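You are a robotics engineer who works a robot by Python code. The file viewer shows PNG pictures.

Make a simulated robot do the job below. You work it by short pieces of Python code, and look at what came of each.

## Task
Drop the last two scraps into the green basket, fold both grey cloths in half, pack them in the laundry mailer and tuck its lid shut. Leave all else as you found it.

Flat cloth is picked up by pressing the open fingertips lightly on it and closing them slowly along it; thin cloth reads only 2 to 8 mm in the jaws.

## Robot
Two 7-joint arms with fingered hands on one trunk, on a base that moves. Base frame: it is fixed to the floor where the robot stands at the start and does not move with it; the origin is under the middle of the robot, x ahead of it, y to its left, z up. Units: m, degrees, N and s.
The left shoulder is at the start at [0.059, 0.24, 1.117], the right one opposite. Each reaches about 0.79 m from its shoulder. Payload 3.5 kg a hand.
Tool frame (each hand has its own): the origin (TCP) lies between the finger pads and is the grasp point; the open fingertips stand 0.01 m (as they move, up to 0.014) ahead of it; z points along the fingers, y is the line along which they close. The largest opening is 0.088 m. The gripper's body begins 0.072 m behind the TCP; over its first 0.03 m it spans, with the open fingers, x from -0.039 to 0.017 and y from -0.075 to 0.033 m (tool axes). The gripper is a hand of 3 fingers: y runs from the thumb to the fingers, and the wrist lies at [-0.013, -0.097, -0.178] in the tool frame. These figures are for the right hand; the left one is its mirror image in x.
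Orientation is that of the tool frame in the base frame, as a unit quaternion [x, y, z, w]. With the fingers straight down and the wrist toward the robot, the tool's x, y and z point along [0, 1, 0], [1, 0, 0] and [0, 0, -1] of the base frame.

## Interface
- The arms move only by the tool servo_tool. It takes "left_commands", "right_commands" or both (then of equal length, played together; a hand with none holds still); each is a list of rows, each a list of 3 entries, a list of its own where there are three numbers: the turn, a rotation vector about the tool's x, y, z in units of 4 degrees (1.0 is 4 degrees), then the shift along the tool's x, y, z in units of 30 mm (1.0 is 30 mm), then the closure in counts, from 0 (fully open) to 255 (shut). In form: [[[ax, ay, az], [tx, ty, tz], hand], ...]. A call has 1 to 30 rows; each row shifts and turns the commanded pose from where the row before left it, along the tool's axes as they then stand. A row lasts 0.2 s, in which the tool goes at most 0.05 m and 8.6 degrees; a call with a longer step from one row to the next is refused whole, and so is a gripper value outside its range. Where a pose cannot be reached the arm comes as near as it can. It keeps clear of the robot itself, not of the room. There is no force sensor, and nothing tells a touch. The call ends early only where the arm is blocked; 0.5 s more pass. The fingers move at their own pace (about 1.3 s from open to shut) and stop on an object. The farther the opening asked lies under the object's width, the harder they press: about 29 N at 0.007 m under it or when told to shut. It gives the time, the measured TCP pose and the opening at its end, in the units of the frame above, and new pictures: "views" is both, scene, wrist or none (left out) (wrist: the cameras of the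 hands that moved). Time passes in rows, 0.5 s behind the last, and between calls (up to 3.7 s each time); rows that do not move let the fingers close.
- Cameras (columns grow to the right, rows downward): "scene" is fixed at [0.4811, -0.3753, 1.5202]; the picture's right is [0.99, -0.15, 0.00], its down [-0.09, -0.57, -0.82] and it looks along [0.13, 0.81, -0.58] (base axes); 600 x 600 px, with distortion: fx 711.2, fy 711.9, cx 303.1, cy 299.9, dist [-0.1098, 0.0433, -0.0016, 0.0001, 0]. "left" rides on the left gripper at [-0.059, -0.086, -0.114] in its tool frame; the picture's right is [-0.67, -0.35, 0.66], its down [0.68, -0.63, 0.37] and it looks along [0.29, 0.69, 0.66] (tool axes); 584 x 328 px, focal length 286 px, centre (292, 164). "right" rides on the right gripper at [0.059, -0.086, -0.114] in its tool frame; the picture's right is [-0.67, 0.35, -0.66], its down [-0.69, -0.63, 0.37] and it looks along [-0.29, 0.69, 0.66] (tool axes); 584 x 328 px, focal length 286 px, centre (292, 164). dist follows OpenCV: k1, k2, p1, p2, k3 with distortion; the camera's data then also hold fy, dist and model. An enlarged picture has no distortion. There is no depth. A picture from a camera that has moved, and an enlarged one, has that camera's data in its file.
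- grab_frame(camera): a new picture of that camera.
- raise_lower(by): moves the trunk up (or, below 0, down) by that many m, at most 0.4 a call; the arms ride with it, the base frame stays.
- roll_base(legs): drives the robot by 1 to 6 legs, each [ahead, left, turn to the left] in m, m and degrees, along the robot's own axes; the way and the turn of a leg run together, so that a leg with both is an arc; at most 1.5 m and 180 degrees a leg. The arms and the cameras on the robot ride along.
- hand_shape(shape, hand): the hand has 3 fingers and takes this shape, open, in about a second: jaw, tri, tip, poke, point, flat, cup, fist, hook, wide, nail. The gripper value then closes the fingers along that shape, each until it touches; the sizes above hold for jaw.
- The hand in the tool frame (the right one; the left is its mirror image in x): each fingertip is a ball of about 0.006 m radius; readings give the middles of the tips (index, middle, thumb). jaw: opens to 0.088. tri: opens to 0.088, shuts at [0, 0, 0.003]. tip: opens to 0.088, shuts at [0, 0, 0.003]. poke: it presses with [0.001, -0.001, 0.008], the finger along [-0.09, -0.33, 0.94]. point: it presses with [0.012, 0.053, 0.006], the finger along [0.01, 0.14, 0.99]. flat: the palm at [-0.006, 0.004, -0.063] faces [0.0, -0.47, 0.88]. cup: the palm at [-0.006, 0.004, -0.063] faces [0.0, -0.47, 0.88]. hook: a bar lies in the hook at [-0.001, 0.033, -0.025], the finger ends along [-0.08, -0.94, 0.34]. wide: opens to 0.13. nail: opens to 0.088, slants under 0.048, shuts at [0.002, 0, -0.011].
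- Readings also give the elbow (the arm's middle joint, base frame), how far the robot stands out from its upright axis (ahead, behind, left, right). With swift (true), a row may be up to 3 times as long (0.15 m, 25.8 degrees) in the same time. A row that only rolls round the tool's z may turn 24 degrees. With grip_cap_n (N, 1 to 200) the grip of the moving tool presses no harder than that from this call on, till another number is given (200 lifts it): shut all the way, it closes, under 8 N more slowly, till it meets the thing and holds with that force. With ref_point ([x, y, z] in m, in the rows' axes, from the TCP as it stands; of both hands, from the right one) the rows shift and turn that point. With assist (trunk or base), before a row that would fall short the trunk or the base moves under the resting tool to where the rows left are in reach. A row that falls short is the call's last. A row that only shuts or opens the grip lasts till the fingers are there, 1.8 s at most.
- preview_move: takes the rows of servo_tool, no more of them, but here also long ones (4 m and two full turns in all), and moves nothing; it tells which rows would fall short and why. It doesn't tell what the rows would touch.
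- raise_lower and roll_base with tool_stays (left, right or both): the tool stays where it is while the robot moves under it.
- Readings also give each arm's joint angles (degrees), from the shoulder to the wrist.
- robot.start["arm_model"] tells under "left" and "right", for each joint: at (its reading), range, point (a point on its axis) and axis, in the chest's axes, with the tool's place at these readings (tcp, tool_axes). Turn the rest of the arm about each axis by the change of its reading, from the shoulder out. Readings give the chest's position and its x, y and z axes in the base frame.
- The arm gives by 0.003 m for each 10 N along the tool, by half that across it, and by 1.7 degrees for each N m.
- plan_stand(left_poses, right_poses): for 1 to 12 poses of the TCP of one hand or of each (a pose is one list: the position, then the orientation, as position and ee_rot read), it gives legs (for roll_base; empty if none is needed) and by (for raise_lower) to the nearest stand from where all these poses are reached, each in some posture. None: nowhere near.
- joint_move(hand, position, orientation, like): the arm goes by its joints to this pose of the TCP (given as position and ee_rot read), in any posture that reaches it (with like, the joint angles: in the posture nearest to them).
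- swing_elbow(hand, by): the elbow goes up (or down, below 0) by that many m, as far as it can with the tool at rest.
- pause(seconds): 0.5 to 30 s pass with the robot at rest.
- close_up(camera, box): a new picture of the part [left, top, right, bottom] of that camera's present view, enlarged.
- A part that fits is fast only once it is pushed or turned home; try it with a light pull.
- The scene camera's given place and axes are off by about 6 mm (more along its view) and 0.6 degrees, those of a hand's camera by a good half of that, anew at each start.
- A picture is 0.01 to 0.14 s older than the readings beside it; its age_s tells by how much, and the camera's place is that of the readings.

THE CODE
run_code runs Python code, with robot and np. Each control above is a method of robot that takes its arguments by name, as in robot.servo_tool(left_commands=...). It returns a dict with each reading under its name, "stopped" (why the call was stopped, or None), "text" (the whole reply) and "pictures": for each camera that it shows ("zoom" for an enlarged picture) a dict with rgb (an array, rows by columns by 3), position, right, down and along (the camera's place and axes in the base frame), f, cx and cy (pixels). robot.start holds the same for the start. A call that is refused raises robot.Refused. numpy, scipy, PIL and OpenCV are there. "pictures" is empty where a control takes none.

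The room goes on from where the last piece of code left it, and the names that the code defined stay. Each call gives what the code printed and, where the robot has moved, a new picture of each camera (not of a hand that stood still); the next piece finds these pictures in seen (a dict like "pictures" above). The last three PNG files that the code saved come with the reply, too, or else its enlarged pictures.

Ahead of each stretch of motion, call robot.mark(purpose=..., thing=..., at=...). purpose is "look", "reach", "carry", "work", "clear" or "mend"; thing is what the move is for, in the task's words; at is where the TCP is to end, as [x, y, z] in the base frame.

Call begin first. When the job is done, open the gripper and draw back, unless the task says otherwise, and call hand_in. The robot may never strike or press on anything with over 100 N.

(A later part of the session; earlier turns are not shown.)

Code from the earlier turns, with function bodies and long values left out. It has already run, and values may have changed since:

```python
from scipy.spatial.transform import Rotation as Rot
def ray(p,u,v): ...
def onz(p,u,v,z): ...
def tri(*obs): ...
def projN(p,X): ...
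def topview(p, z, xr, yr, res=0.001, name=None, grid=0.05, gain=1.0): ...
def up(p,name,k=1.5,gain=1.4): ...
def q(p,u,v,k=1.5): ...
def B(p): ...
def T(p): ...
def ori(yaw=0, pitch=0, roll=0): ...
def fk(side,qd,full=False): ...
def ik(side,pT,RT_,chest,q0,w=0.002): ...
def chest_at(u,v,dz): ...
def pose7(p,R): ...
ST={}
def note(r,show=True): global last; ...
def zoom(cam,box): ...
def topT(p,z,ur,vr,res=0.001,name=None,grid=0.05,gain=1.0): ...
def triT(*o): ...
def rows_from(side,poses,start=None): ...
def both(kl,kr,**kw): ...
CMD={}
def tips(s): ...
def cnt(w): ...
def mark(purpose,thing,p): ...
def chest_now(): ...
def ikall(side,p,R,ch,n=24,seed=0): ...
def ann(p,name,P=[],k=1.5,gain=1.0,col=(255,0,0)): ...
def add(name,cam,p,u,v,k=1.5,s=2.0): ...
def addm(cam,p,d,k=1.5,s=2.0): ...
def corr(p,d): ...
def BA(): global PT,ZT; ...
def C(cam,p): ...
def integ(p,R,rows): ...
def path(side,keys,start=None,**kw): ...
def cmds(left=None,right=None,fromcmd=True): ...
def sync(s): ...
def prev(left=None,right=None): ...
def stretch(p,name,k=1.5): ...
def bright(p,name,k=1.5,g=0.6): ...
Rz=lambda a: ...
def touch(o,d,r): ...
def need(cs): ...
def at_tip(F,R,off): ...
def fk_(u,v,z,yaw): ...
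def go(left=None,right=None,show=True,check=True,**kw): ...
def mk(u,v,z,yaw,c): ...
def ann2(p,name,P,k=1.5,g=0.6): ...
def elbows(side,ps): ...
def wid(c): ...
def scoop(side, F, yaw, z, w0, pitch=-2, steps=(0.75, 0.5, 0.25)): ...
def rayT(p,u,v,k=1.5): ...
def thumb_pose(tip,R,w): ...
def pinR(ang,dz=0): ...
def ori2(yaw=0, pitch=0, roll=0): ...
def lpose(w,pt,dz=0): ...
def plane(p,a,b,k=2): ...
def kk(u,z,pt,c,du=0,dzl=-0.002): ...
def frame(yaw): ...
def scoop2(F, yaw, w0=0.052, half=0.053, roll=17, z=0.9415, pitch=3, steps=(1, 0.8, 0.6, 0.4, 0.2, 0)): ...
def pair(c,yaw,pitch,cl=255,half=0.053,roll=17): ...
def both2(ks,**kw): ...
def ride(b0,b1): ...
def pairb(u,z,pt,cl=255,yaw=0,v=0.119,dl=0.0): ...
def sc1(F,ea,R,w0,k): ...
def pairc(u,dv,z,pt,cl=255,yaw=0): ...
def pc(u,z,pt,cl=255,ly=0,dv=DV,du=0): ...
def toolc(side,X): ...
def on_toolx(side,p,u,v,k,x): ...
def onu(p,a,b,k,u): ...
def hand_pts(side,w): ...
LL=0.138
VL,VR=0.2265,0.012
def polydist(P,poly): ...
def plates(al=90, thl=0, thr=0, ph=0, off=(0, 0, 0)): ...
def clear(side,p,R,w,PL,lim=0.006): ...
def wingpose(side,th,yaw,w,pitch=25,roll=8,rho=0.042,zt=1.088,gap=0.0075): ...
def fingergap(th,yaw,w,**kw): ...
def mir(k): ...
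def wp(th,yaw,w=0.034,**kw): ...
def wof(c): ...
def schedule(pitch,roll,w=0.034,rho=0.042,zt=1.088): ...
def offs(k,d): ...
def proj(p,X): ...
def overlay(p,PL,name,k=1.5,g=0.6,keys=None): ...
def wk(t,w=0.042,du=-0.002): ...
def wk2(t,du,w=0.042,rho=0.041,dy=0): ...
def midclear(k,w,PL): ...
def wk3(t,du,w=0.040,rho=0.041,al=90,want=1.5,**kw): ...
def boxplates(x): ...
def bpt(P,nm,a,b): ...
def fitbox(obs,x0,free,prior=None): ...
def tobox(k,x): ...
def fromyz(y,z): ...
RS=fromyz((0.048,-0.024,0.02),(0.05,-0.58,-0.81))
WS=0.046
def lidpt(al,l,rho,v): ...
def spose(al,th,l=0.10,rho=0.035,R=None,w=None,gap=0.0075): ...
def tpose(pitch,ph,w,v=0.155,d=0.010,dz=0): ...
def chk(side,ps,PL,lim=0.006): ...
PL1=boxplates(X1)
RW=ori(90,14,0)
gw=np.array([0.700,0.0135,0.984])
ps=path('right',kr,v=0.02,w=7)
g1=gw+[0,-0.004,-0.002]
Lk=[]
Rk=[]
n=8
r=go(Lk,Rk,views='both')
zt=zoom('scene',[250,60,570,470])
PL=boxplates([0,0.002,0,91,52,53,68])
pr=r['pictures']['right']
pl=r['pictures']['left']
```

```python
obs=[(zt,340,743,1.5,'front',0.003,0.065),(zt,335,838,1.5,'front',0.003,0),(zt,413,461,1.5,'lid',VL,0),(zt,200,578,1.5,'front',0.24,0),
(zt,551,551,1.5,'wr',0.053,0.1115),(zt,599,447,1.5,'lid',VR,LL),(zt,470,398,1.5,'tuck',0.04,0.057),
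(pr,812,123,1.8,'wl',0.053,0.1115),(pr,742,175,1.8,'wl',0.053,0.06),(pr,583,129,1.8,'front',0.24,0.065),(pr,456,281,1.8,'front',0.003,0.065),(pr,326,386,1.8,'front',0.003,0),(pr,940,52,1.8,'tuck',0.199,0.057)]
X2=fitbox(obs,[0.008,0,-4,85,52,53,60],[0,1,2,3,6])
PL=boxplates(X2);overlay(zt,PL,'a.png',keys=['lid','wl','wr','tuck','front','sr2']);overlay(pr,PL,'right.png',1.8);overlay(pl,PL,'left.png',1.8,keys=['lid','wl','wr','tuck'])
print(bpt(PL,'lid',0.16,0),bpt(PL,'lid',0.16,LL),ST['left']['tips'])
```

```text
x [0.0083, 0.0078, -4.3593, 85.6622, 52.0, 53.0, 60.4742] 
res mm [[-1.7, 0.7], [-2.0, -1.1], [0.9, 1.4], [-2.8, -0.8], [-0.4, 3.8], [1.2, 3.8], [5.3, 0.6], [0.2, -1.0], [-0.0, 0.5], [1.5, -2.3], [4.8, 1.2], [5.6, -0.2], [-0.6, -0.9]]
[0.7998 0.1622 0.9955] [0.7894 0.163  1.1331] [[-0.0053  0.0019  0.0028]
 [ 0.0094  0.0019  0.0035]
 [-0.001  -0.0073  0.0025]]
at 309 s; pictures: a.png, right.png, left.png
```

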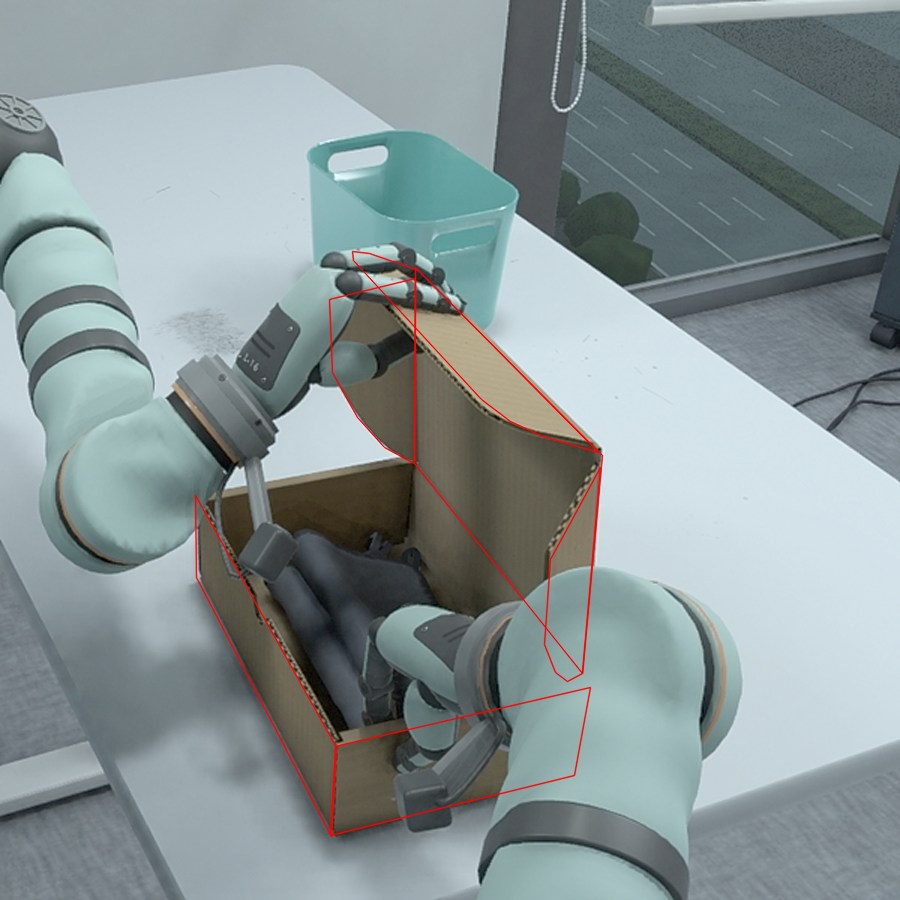

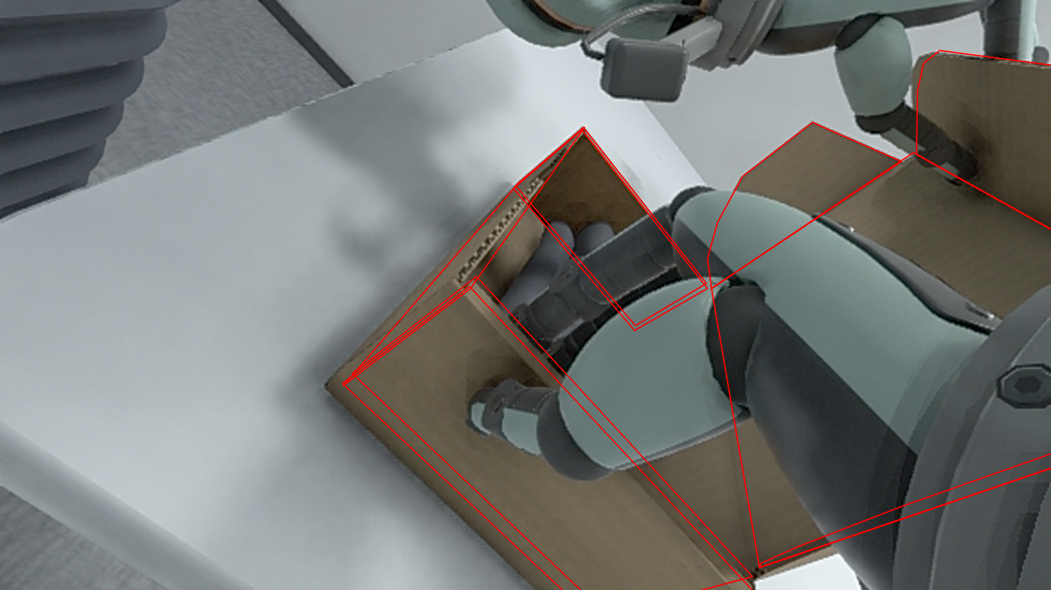

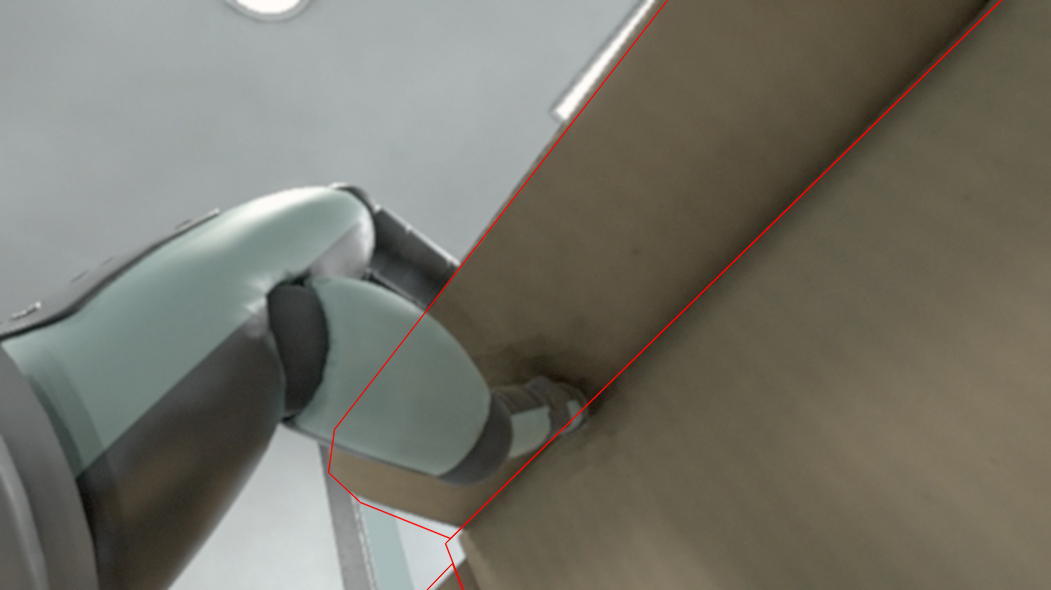

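```python
PL2=boxplates(X2)
crs=bpt(PL2,'lid',0.157,LL)
def tk(p,tilt,d,w,yaw=0):
    R=ori(yaw,p,0);t=np.radians(tilt);tip=crs+d*np.array([-np.sin(t),0,np.cos(t)]);return (tip-R@np.array([0,0,0.003]),R,cnt(w))
ks=[tk(85,67,0.0125,0.03),tk(78,62,0.016,0.036),tk(71,57,0.023,0.04),tk(64,53,0.031,0.04),tk(57,50,0.04,0.04)]
for ph in (60,52,30,10):
    print(ph);chk('left',ks,boxplates(np.r_[X2[:6],ph]),0.003)
mark('clear','mailer lid tuck',ks[-1][0])
r=go(left=ks,views='both',grip_cap_n=200)
zt=zoom('scene',[250,60,570,470]);PL=boxplates(np.r_[X2[:6],52]);overlay(zt,PL,'a.png',keys=['lid','wl','wr','tuck','front','sr2'])
pr=robot.grab_frame(camera='right')['pictures']['right'];overlay(pr,PL,'right.png',1.8)
pl=r['pictures']['left'];overlay(pl,PL,'left.png',1.8,keys=['lid','wl','wr','tuck'])
```

```text
60
52
left 0 [0.775 0.16  1.138] {'idx4-tuck': 0.6}
30
left 0 [0.775 0.16  1.138] {'idx9-tuck': -7.6, 'mid10-tuck': -7.7}
left 1 [0.772 0.16  1.141] {'idx8-tuck': -7.4, 'mid9-tuck': -6.9}
left 2 [0.767 0.16  1.147] {'idx8-tuck': -0.3, 'mid9-tuck': 0.2}
10
left 0 [0.775 0.16  1.138] {'idx17-tuck': -5.4, 'mid17-tuck': -3.9}
left 1 [0.772 0.16  1.141] {'idx17-tuck': -7.1, 'mid17-tuck': -5.7}
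left 2 [0.767 0.16  1.147] {'idx17-tuck': -7.0, 'mid17-tuck': -5.6}
left 3 [0.762 0.16  1.153] {'idx17-tuck': -5.7, 'mid17-tuck': -4.3}
left 4 [0.756 0.16  1.16 ] {'idx15-tuck': -4.5, 'mid17-tuck': -2.7}
left p [0.7561 0.1606 1.1612] ypr [ 0.1 57.   0.2] w 0.0411 err [0.1 0.5 0.7] 0.2 q [69.2, 37.0, -69.2, 131.3, 27.3, -132.3, 129.9] el [0.6  0.46 1.15] 
   tips [[0.7737, 0.1557, 1.1821], [0.7736, 0.1691, 1.1813], [0.7427, 0.1609, 1.1365]]
at 310 s; pictures: scene, left, a.png, right.png, left.png
```

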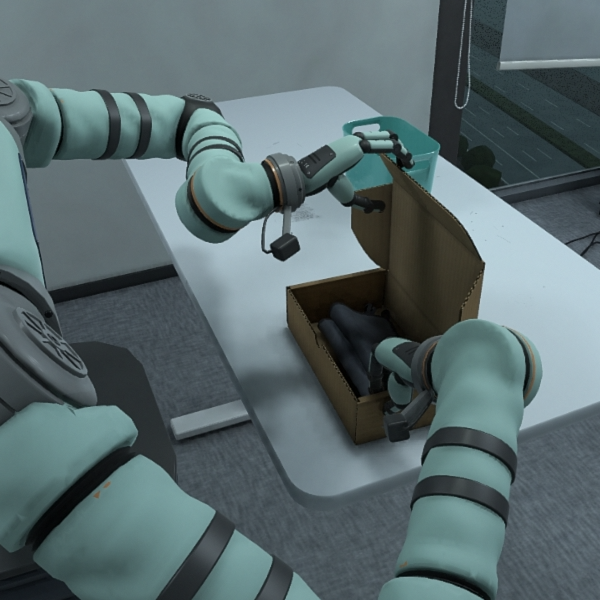

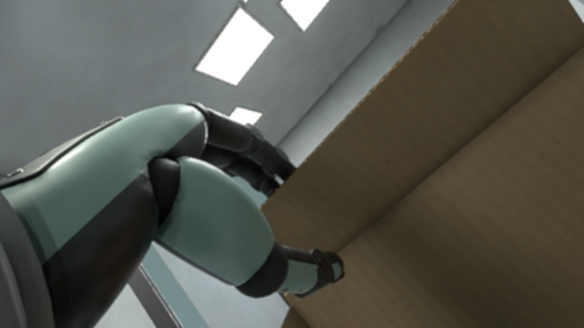

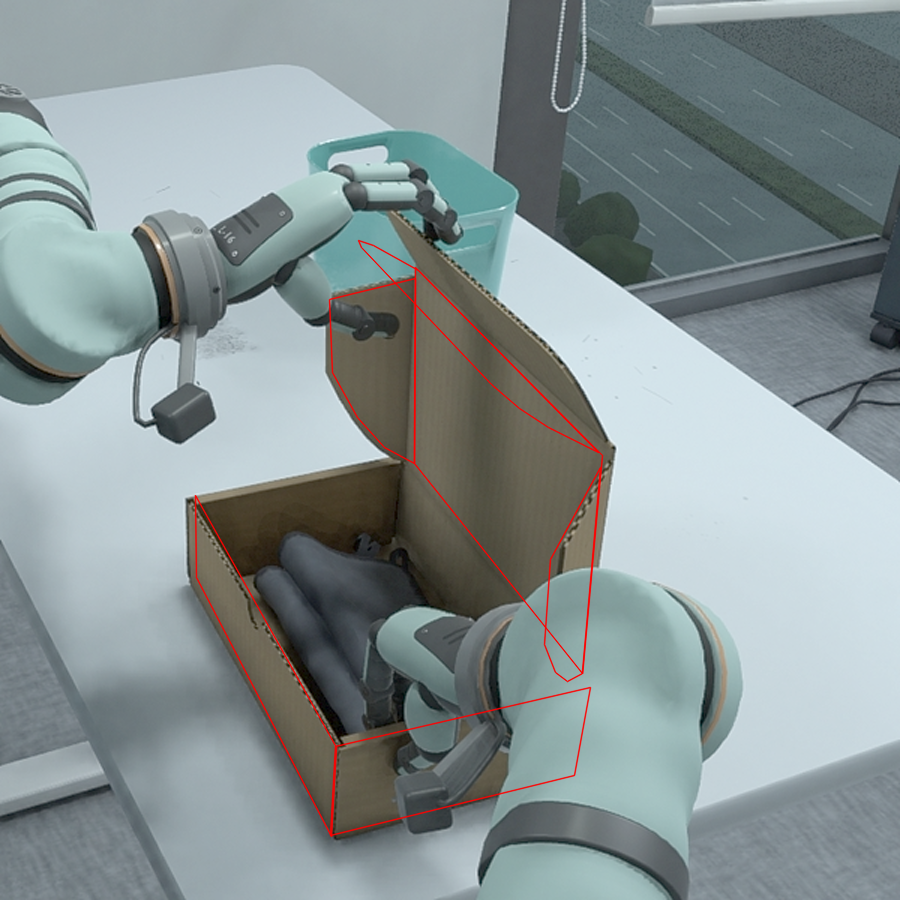

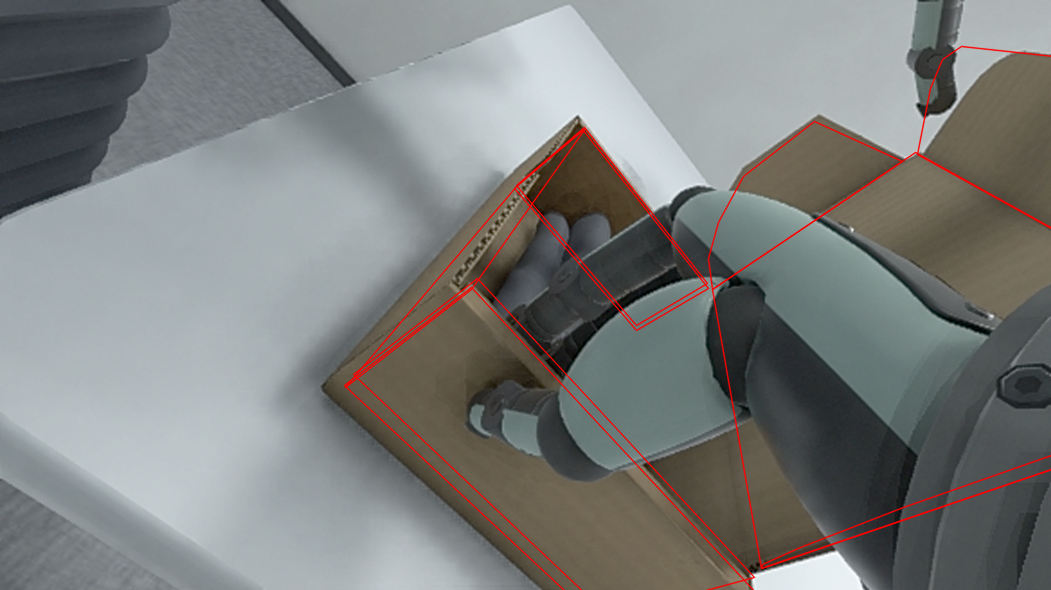

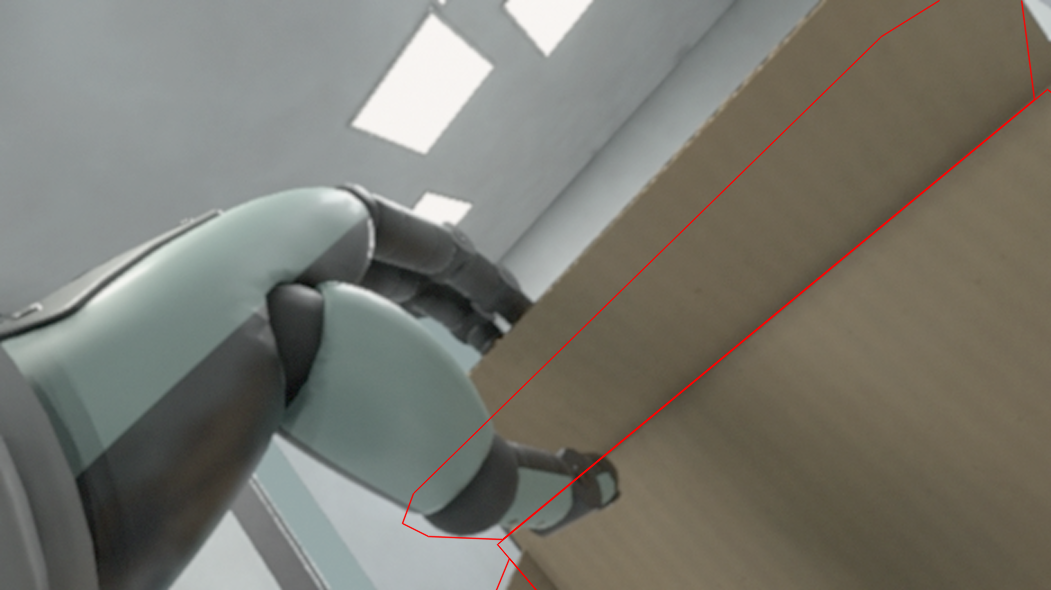

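```python
zs=zoom('scene',[360,120,460,220]);bright(zs,'a.png',1.5,0.5)
zl=zoom('left',[220,140,340,230]);bright(zl,'left.png',1.5,0.5)
zz=zoom('scene',[370,150,520,340]);bright(zz,'right.png',1.5,0.5)
```

```text
at 310 s; pictures: a.png, left.png, right.png
```

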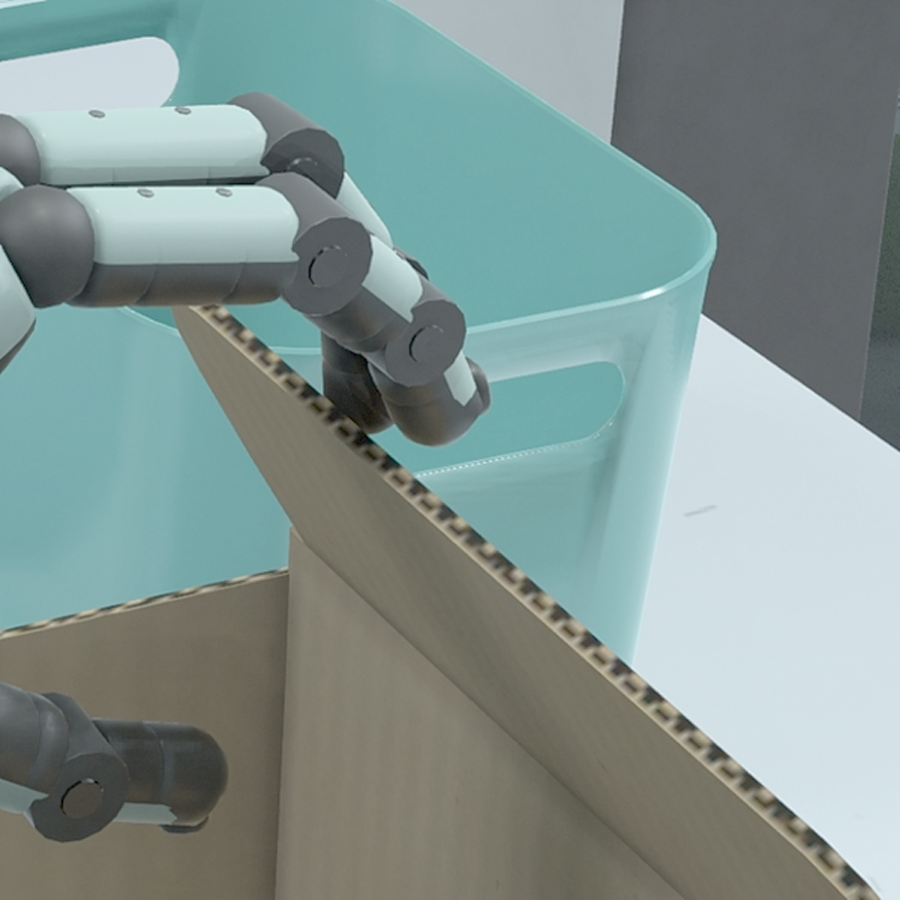

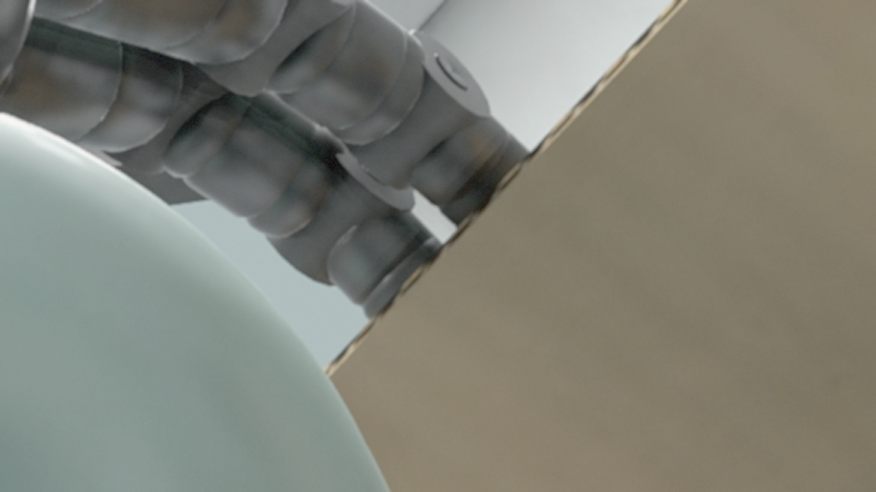

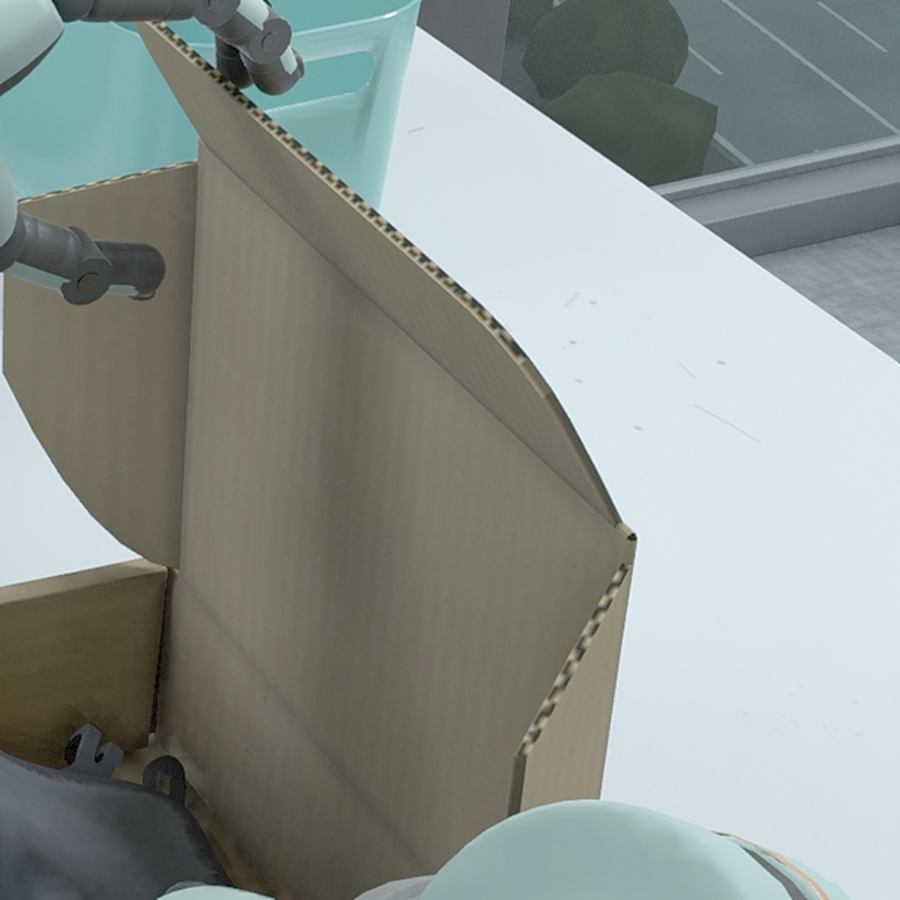

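```python
obs=[(zt,188,499,1.5,'front',0.24,0.065),(zt,341,745,1.5,'front',0.003,0.065),(zt,336,840,1.5,'front',0.003,0),(zz,176,570,1.5,'lid',VL,0),
(zz,200,141,1.5,'lid',VL,LL),(zz,632,537,1.5,'lid',VR,LL),(zz,525,754,1.5,'wr',0.053,0.1115),(zz,3,370,1.5,'wl',0.053,0.06),(zz,524,361,1.5,'tuck',0.04,0.057),(zz,548,395,1.5,'tuck',0.022,0.05),
(pr,819,116,1.8,'wl',0.053,0.1115),(pr,744,174,1.8,'wl',0.053,0.06),(pr,579,117,1.8,'front',0.24,0.065),(pr,453,287,1.8,'front',0.003,0.065),(pr,322,388,1.8,'front',0.003,0),(pr,1010,54,1.8,'tuck',0.216,0.05)]
X3=fitbox(obs,[0.004,0,-2,90,52,53,28],[0,1,2,3,4,5,6])
PL3=boxplates(X3);overlay(zz,PL3,'a.png',keys=['lid','wl','wr','tuck','front','sr2']);overlay(pr,PL3,'right.png',1.8);overlay(pl,PL3,'left.png',1.8,keys=['lid','wl','wr','tuck'])
print(bpt(PL3,'lid',0.16,0),bpt(PL3,'lid',0.16,LL),clear('left',ST['left']['p'],ST['left']['R'],0.041,PL3,0.01))
```

```text
x [0.0037, 0.0053, -2.863, 89.0707, 51.102, 53.5803, 25.1534] 
res mm [[-1.7, 0.1], [-1.6, 3.1], [-1.9, 1.5], [0.1, 2.2], [1.1, 0.7], [0.8, 2.7], [-0.6, 3.4], [0.7, -0.1], [-5.5, -12.9], [0.5, -6.7], [-0.8, 1.0], [-0.2, -3.2], [-0.5, 1.0], [3.5, 1.1], [4.0, 1.6], [-4.2, 7.1]]
[0.7944 0.1616 0.9955] [0.7921 0.1617 1.1335] {'idx17-tuck': -2.8, 'mid17-tuck': -3.7}
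at 310 s; pictures: a.png, right.png, left.png
```

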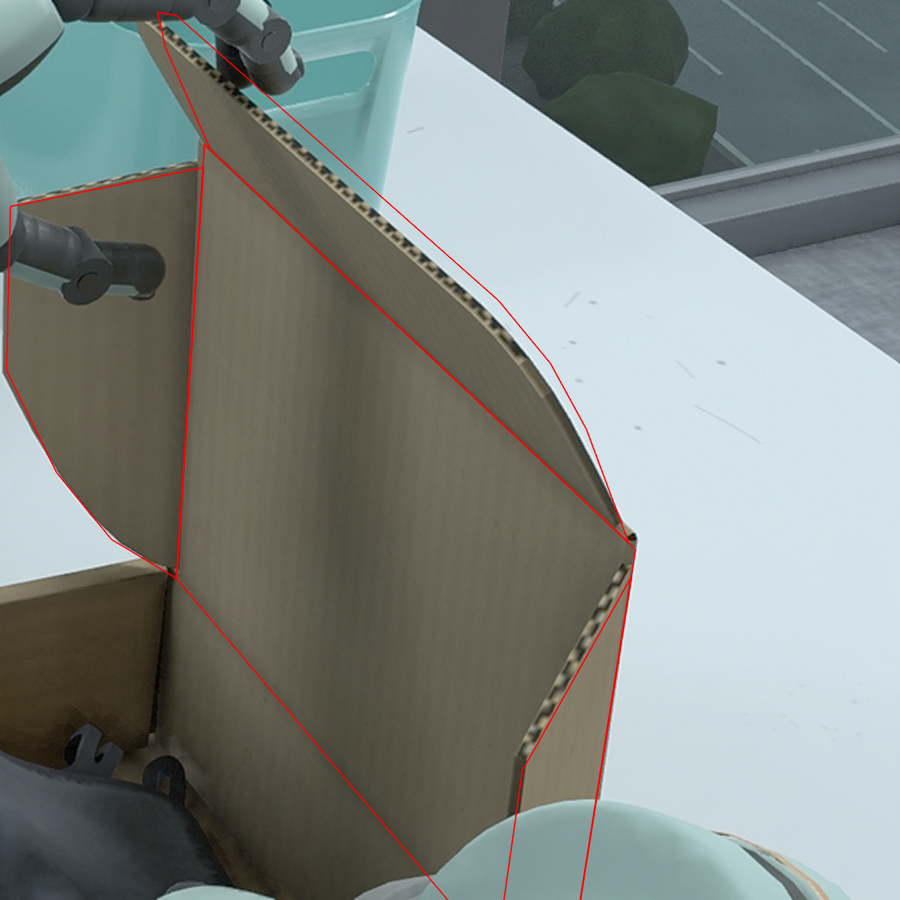

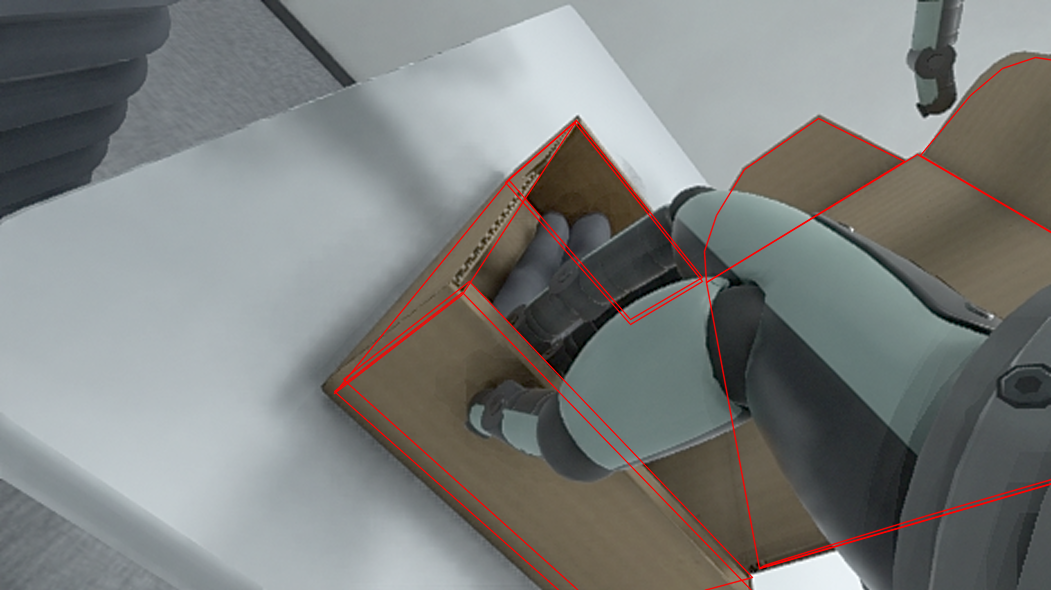

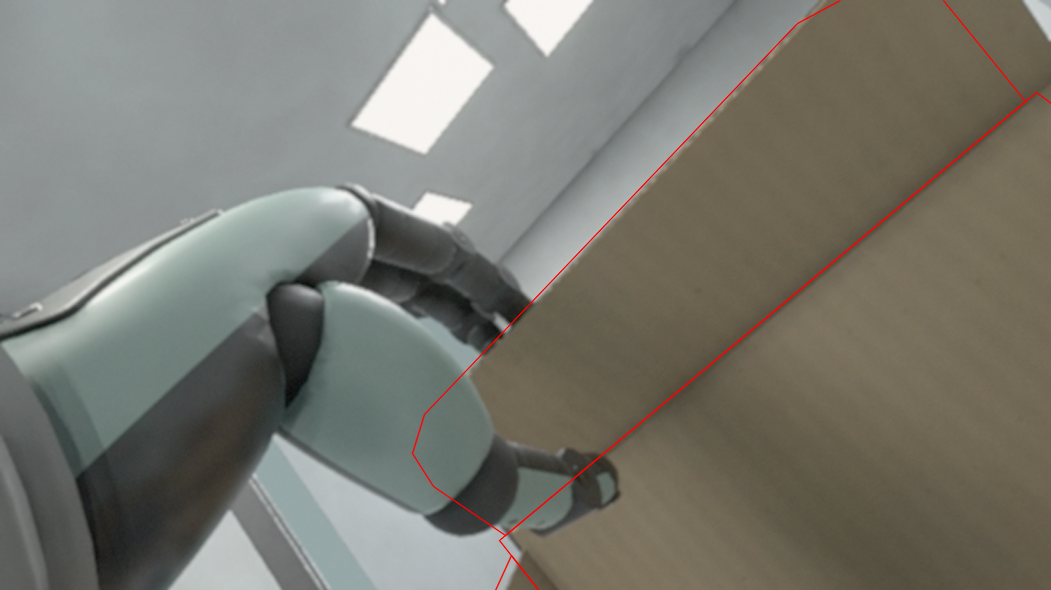

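```python
X3[6]=30;PL3=boxplates(X3)
crs=bpt(PL3,'lid',0.16,LL)+[0,0,0.001]
def fk_(F,p,w,yaw=-2):
    R=ori(yaw,p,0);return (np.array([F[0],0.162,F[1]])-R@np.array([0.002,0.006+w/2,0.003]),R,cnt(w))
def edge(ph): t=np.radians(ph+1);return crs[[0,2]]+0.057*np.array([-np.sin(t),np.cos(t)])
def face(ph,d): t=np.radians(ph+1);return crs[[0,2]]+d*np.array([-np.sin(t),np.cos(t)])+0.0075*np.array([np.cos(t),np.sin(t)])
F0=np.array([0.781,1.1815]);dF=F0-edge(30)
ks=[fk_((0.7775,1.183),64,0.056),fk_(F0,71,0.07)]+[fk_(edge(ph)+dF,p,0.075) for ph,p in ((41,73),(52,74),(63,74))]+[fk_(face(ph,d),p,0.075) for ph,d,p in ((77,0.039,72),(91,0.039,69),(104,0.039,65),(116,0.039,61))]
for k in ks:
    # fold angle that this hand pose leaves to the tuck
    for ph in np.arange(140,0,-1.):
        c=clear('left',k[0],k[1],wof(k[2]),{'tuck':boxplates(np.r_[X3[:6],ph])['tuck']},lim=0.0)
        c={n:v for n,v in c.items() if n[:3] in('idx','mid')}
        if c: break
    print(k[0].round(4),ph,c,clear('left',k[0],k[1],wof(k[2]),{n:v for n,v in PL3.items() if n not in('tuck','lid')},lim=0.04))
print(prev(ks))
```

```text
[0.7598 0.1606 1.1538] 24.0 {'mid15-tuck': -0.7} {}
[0.7648 0.1606 1.1437] 23.0 {'idx10-tuck': -0.3, 'mid14-tuck': -0.9} {}
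[0.7566 0.1605 1.1343] 36.0 {'idx10-tuck': -0.6} {}
[0.7499 0.1605 1.126 ] 49.0 {'idx9-tuck': -0.2} {}
[0.7442 0.1605 1.1166] 63.0 {'idx17-tuck': -0.2, 'mid17-tuck': -0.3} {}
[0.7392 0.1606 1.1095] 75.0 {'idx17-tuck': -0.4, 'mid17-tuck': -0.5} {}
[0.7344 0.1606 1.1011] 89.0 {'idx17-tuck': -0.6, 'mid17-tuck': -0.4} {}
[0.7313 0.1607 1.0935] 103.0 {'idx17-tuck': -0.1} {}
[0.7302 0.1608 1.0869] 115.0 {'idx17-tuck': -0.3} {}
True
at 310 s; pictures: scene
```

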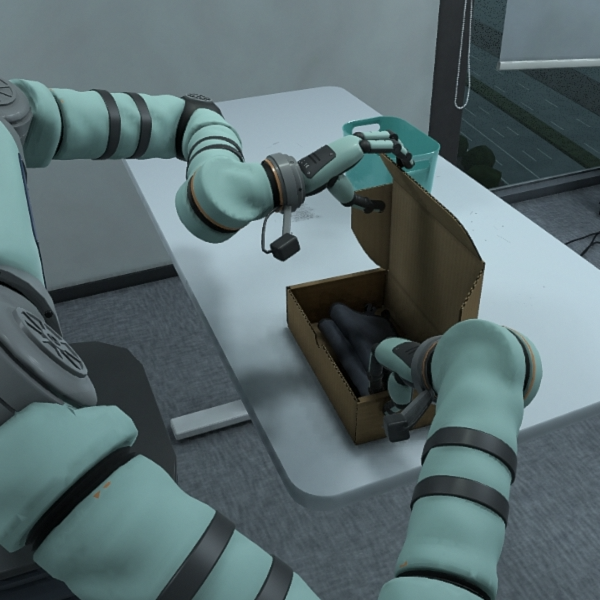

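```python
mark('work','mailer lid tuck',ks[-1][0])
r=go(left=ks[:7],views='both')
zt=zoom('scene',[250,60,570,470]);PL=boxplates(np.r_[X3[:6],90]);overlay(zt,PL,'a.png',keys=['lid','wl','wr','tuck','front','sr2'])
pr=robot.grab_frame(camera='right')['pictures']['right'];overlay(pr,PL,'right.png',1.8)
pl=r['pictures']['left'];overlay(pl,PL,'left.png',1.8,keys=['lid','wl','wr','tuck'])
```

```text
left p [0.7339 0.1613 1.1031] ypr [-2.3 70.   0. ] w 0.0744 err [-0.6  0.6  2. ] 1.0 q [64.5, 36.5, -87.0, 127.0, 1.6, -132.4, 140.2] el [0.58 0.46 1.12] 
   tips [[0.7511, 0.1553, 1.1435], [0.752, 0.1696, 1.1441], [0.7209, 0.1626, 1.0609]]
at 312 s; pictures: scene, left, a.png, right.png, left.png
```

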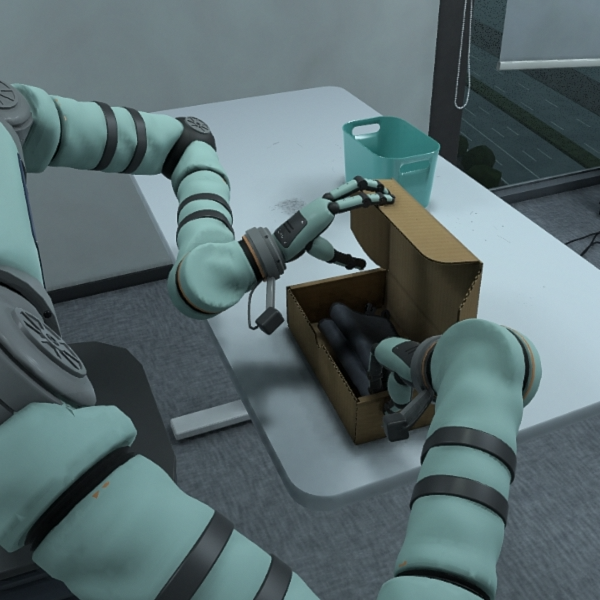

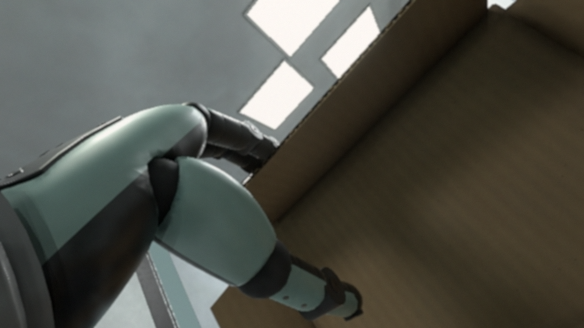

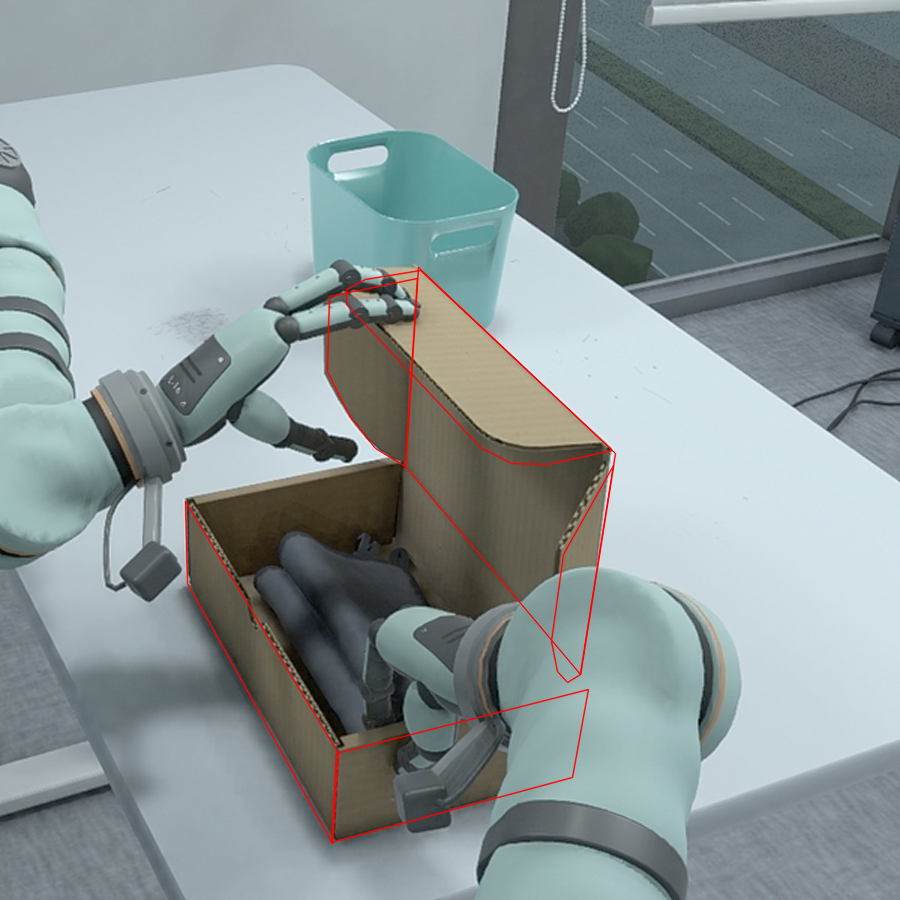

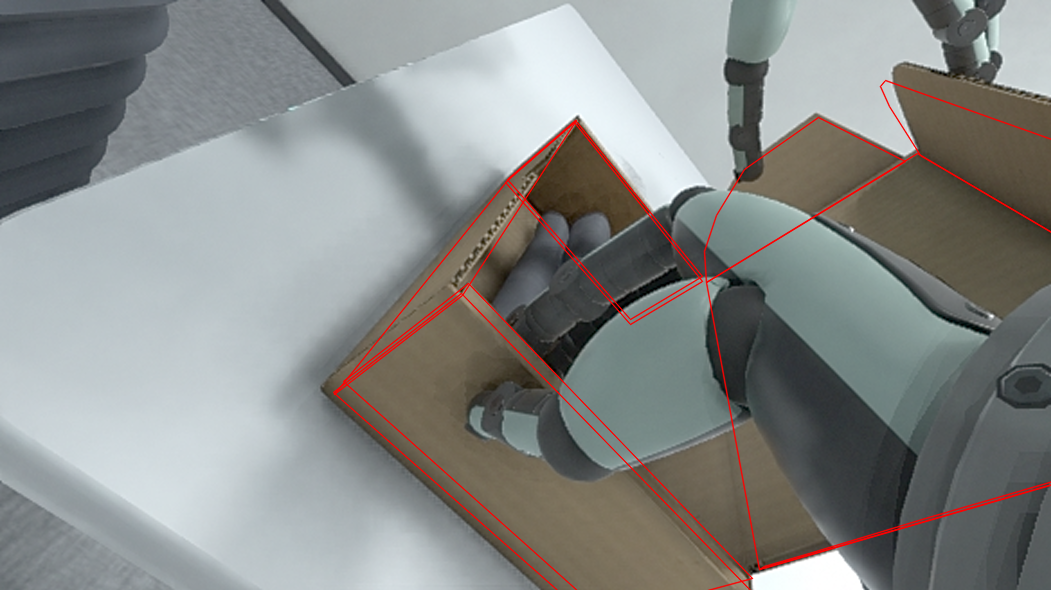

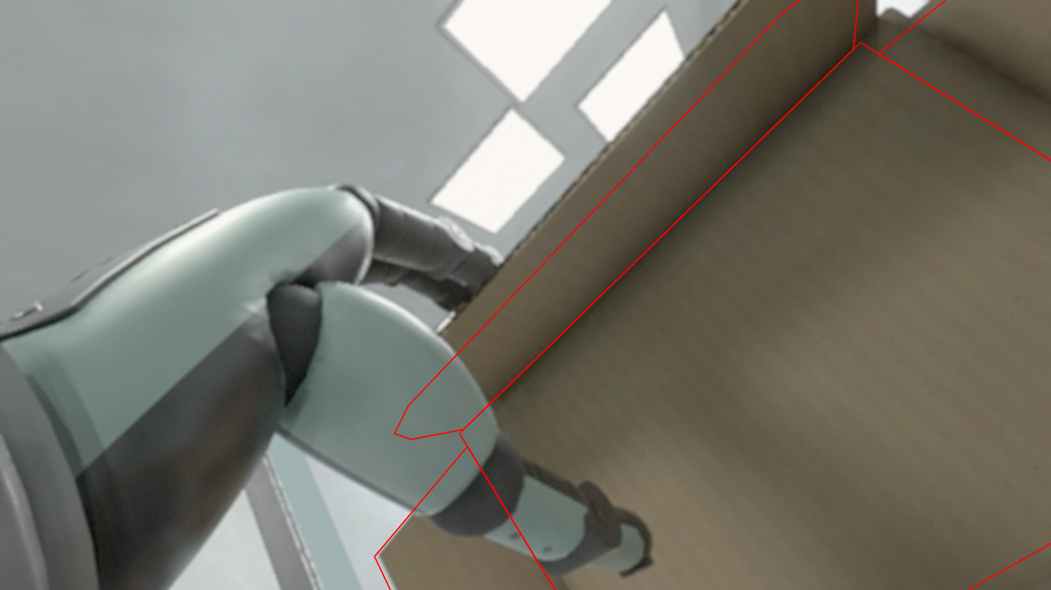

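```python
k2=[fk_(face(ph,d),p,0.075) for ph,d,p in ((102,0.039,65),(113,0.039,61),(124,0.039,57))]
chk('left',k2,{n:v for n,v in PL3.items() if n not in('tuck',)},0.02)
r=go(left=k2,views='both')
zt=zoom('scene',[250,60,570,470]);PL=boxplates(np.r_[X3[:6],115]);overlay(zt,PL,'a.png',keys=['lid','wl','wr','tuck','front','sr2'])
pr=robot.grab_frame(camera='right')['pictures']['right'];overlay(pr,PL,'right.png',1.8)
pl=r['pictures']['left'];overlay(pl,PL,'left.png',1.8,keys=['lid','wl','wr','tuck'])
```

```text
left p [0.7283 0.1604 1.0847] ypr [-1.9 57.7 -0.1] w 0.0741 err [-1.3 -0.5  1.3] 0.7 q [62.4, 36.4, -80.9, 131.1, 14.1, -132.1, 136.4] el [0.58 0.46 1.11] 
   tips [[0.754, 0.1547, 1.1183], [0.7536, 0.169, 1.1192], [0.7066, 0.1618, 1.0462]]
at 313 s; pictures: scene, left, a.png, right.png, left.png
```

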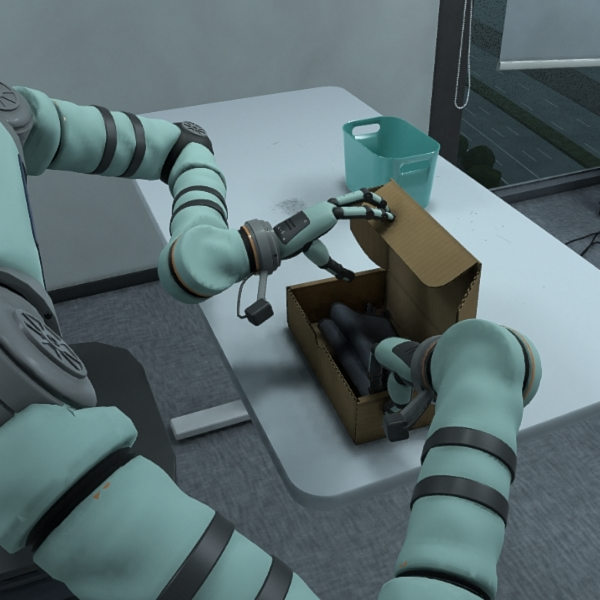

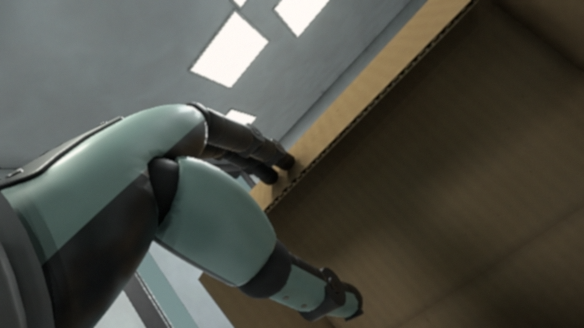

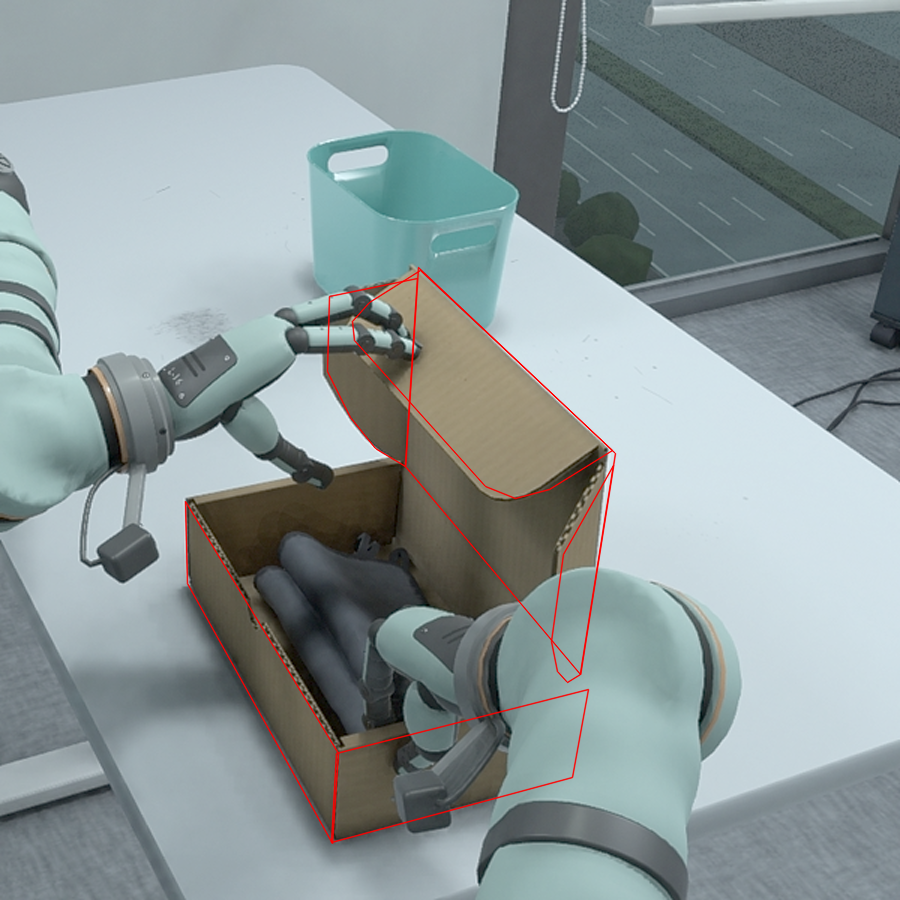

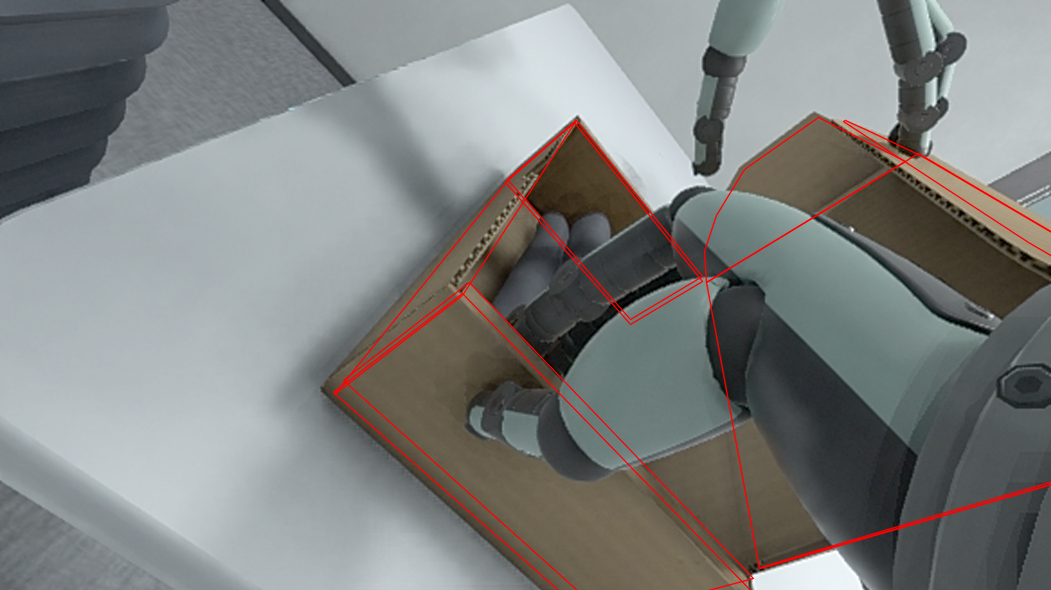

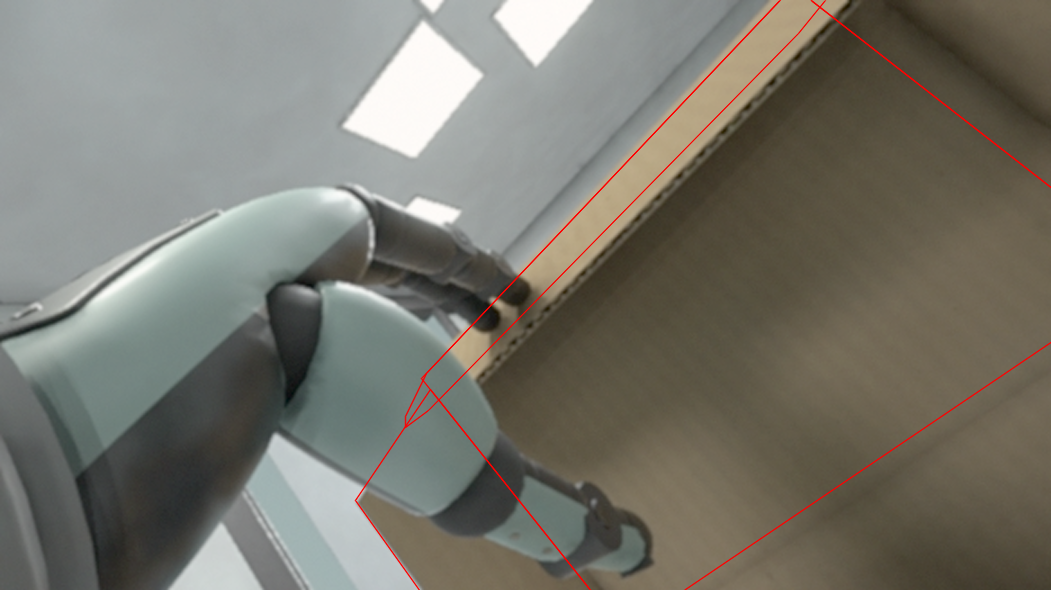

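```python
def slerp(Ra,Rb,s): return Ra@Rot.from_rotvec(Rot.from_matrix(Ra.T@Rb).as_rotvec()*s).as_matrix()
X4=X3.copy();X4[3]=88.5;X4[6]=58
rel=[fk_(face(ph,d)+[-0.002,0],p,w) for ph,d,p,w in ((105,0.039,56,0.072),(85,0.039,54,0.068),(65,0.039,51,0.064),(47,0.041,47,0.06))]
preL=offs(tobox(spose(88.5,52),X4),(0,0.018,0.004));preR=offs(tobox(mir(spose(88.5,52)),X4),(0,-0.018,0.004))
Ra=rel[-1][1]
kl=[(rel[-1][0]+[0.0,0.035,0.018],slerp(Ra,RS,0.2),cnt(0.055)),(np.array([0.762,0.262,1.165]),slerp(Ra,RS,0.6),cnt(0.05)),(np.array([0.795,0.277,1.135]),slerp(Ra,RS,0.9),cnt(WS)),preL]
cr=(CMD['right'][0],CMD['right'][1],255)
hold=[cr,cr,(cr[0],cr[1],cnt(0.03)),(cr[0],cr[1],cnt(0.03))]
kr=[(cr[0]+[0,-0.003,0.032],slerp(RW,preR[1],0.05),cnt(0.034)),(np.array([0.71,-0.045,1.06]),slerp(RW,preR[1],0.4),cnt(0.04)),(np.array([0.77,-0.06,1.10]),slerp(RW,preR[1],0.85),cnt(WS)),preR]
n=max(len(path('left',kl,start=rel[-1],v=0.02,w=7)),len(path('right',kr,start=hold[-1],v=0.02,w=7)))
PLs=rel+path('left',kl,start=rel[-1],v=0.02,w=7,n=n);PRs=hold+path('right',kr,start=hold[-1],v=0.02,w=7,n=n)
print(n)
for ph in (50,68):
    PL=boxplates(np.r_[X4[:6],ph]);print(ph);chk('left',PLs[3:],PL,0.007);chk('right',PRs[3:],PL,0.007)
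print(prev(PLs,PRs))
```

```text
13
50
left 0 [0.738 0.161 1.143] {'idx17-tuck': 2.9, 'mid17-tuck': 2.9}
left 1 [0.738 0.168 1.148] {'idx17-tuck': 5.7, 'mid17-tuck': 5.7}
right 0 [0.676 0.01  0.982] {'idx17-sr': 6.1, 'mid17-sr': 6.7}
right 1 [0.676 0.009 0.992] {'idx17-sr': 6.5, 'mid17-sr': 6.9}
right 6 [ 0.709 -0.044  1.059] {'mid11-wr': 1.8}
right 7 [ 0.722 -0.05   1.07 ] {'idx11-wr': -0.5}
68
right 0 [0.676 0.01  0.982] {'idx17-sr': 6.1, 'mid17-sr': 6.7}
right 1 [0.676 0.009 0.992] {'idx17-sr': 6.5, 'mid17-sr': 6.9}
right 6 [ 0.709 -0.044  1.059] {'mid11-wr': 1.8}
right 7 [ 0.722 -0.05   1.07 ] {'idx11-wr': -0.5}
True
at 313 s; pictures: scene
```

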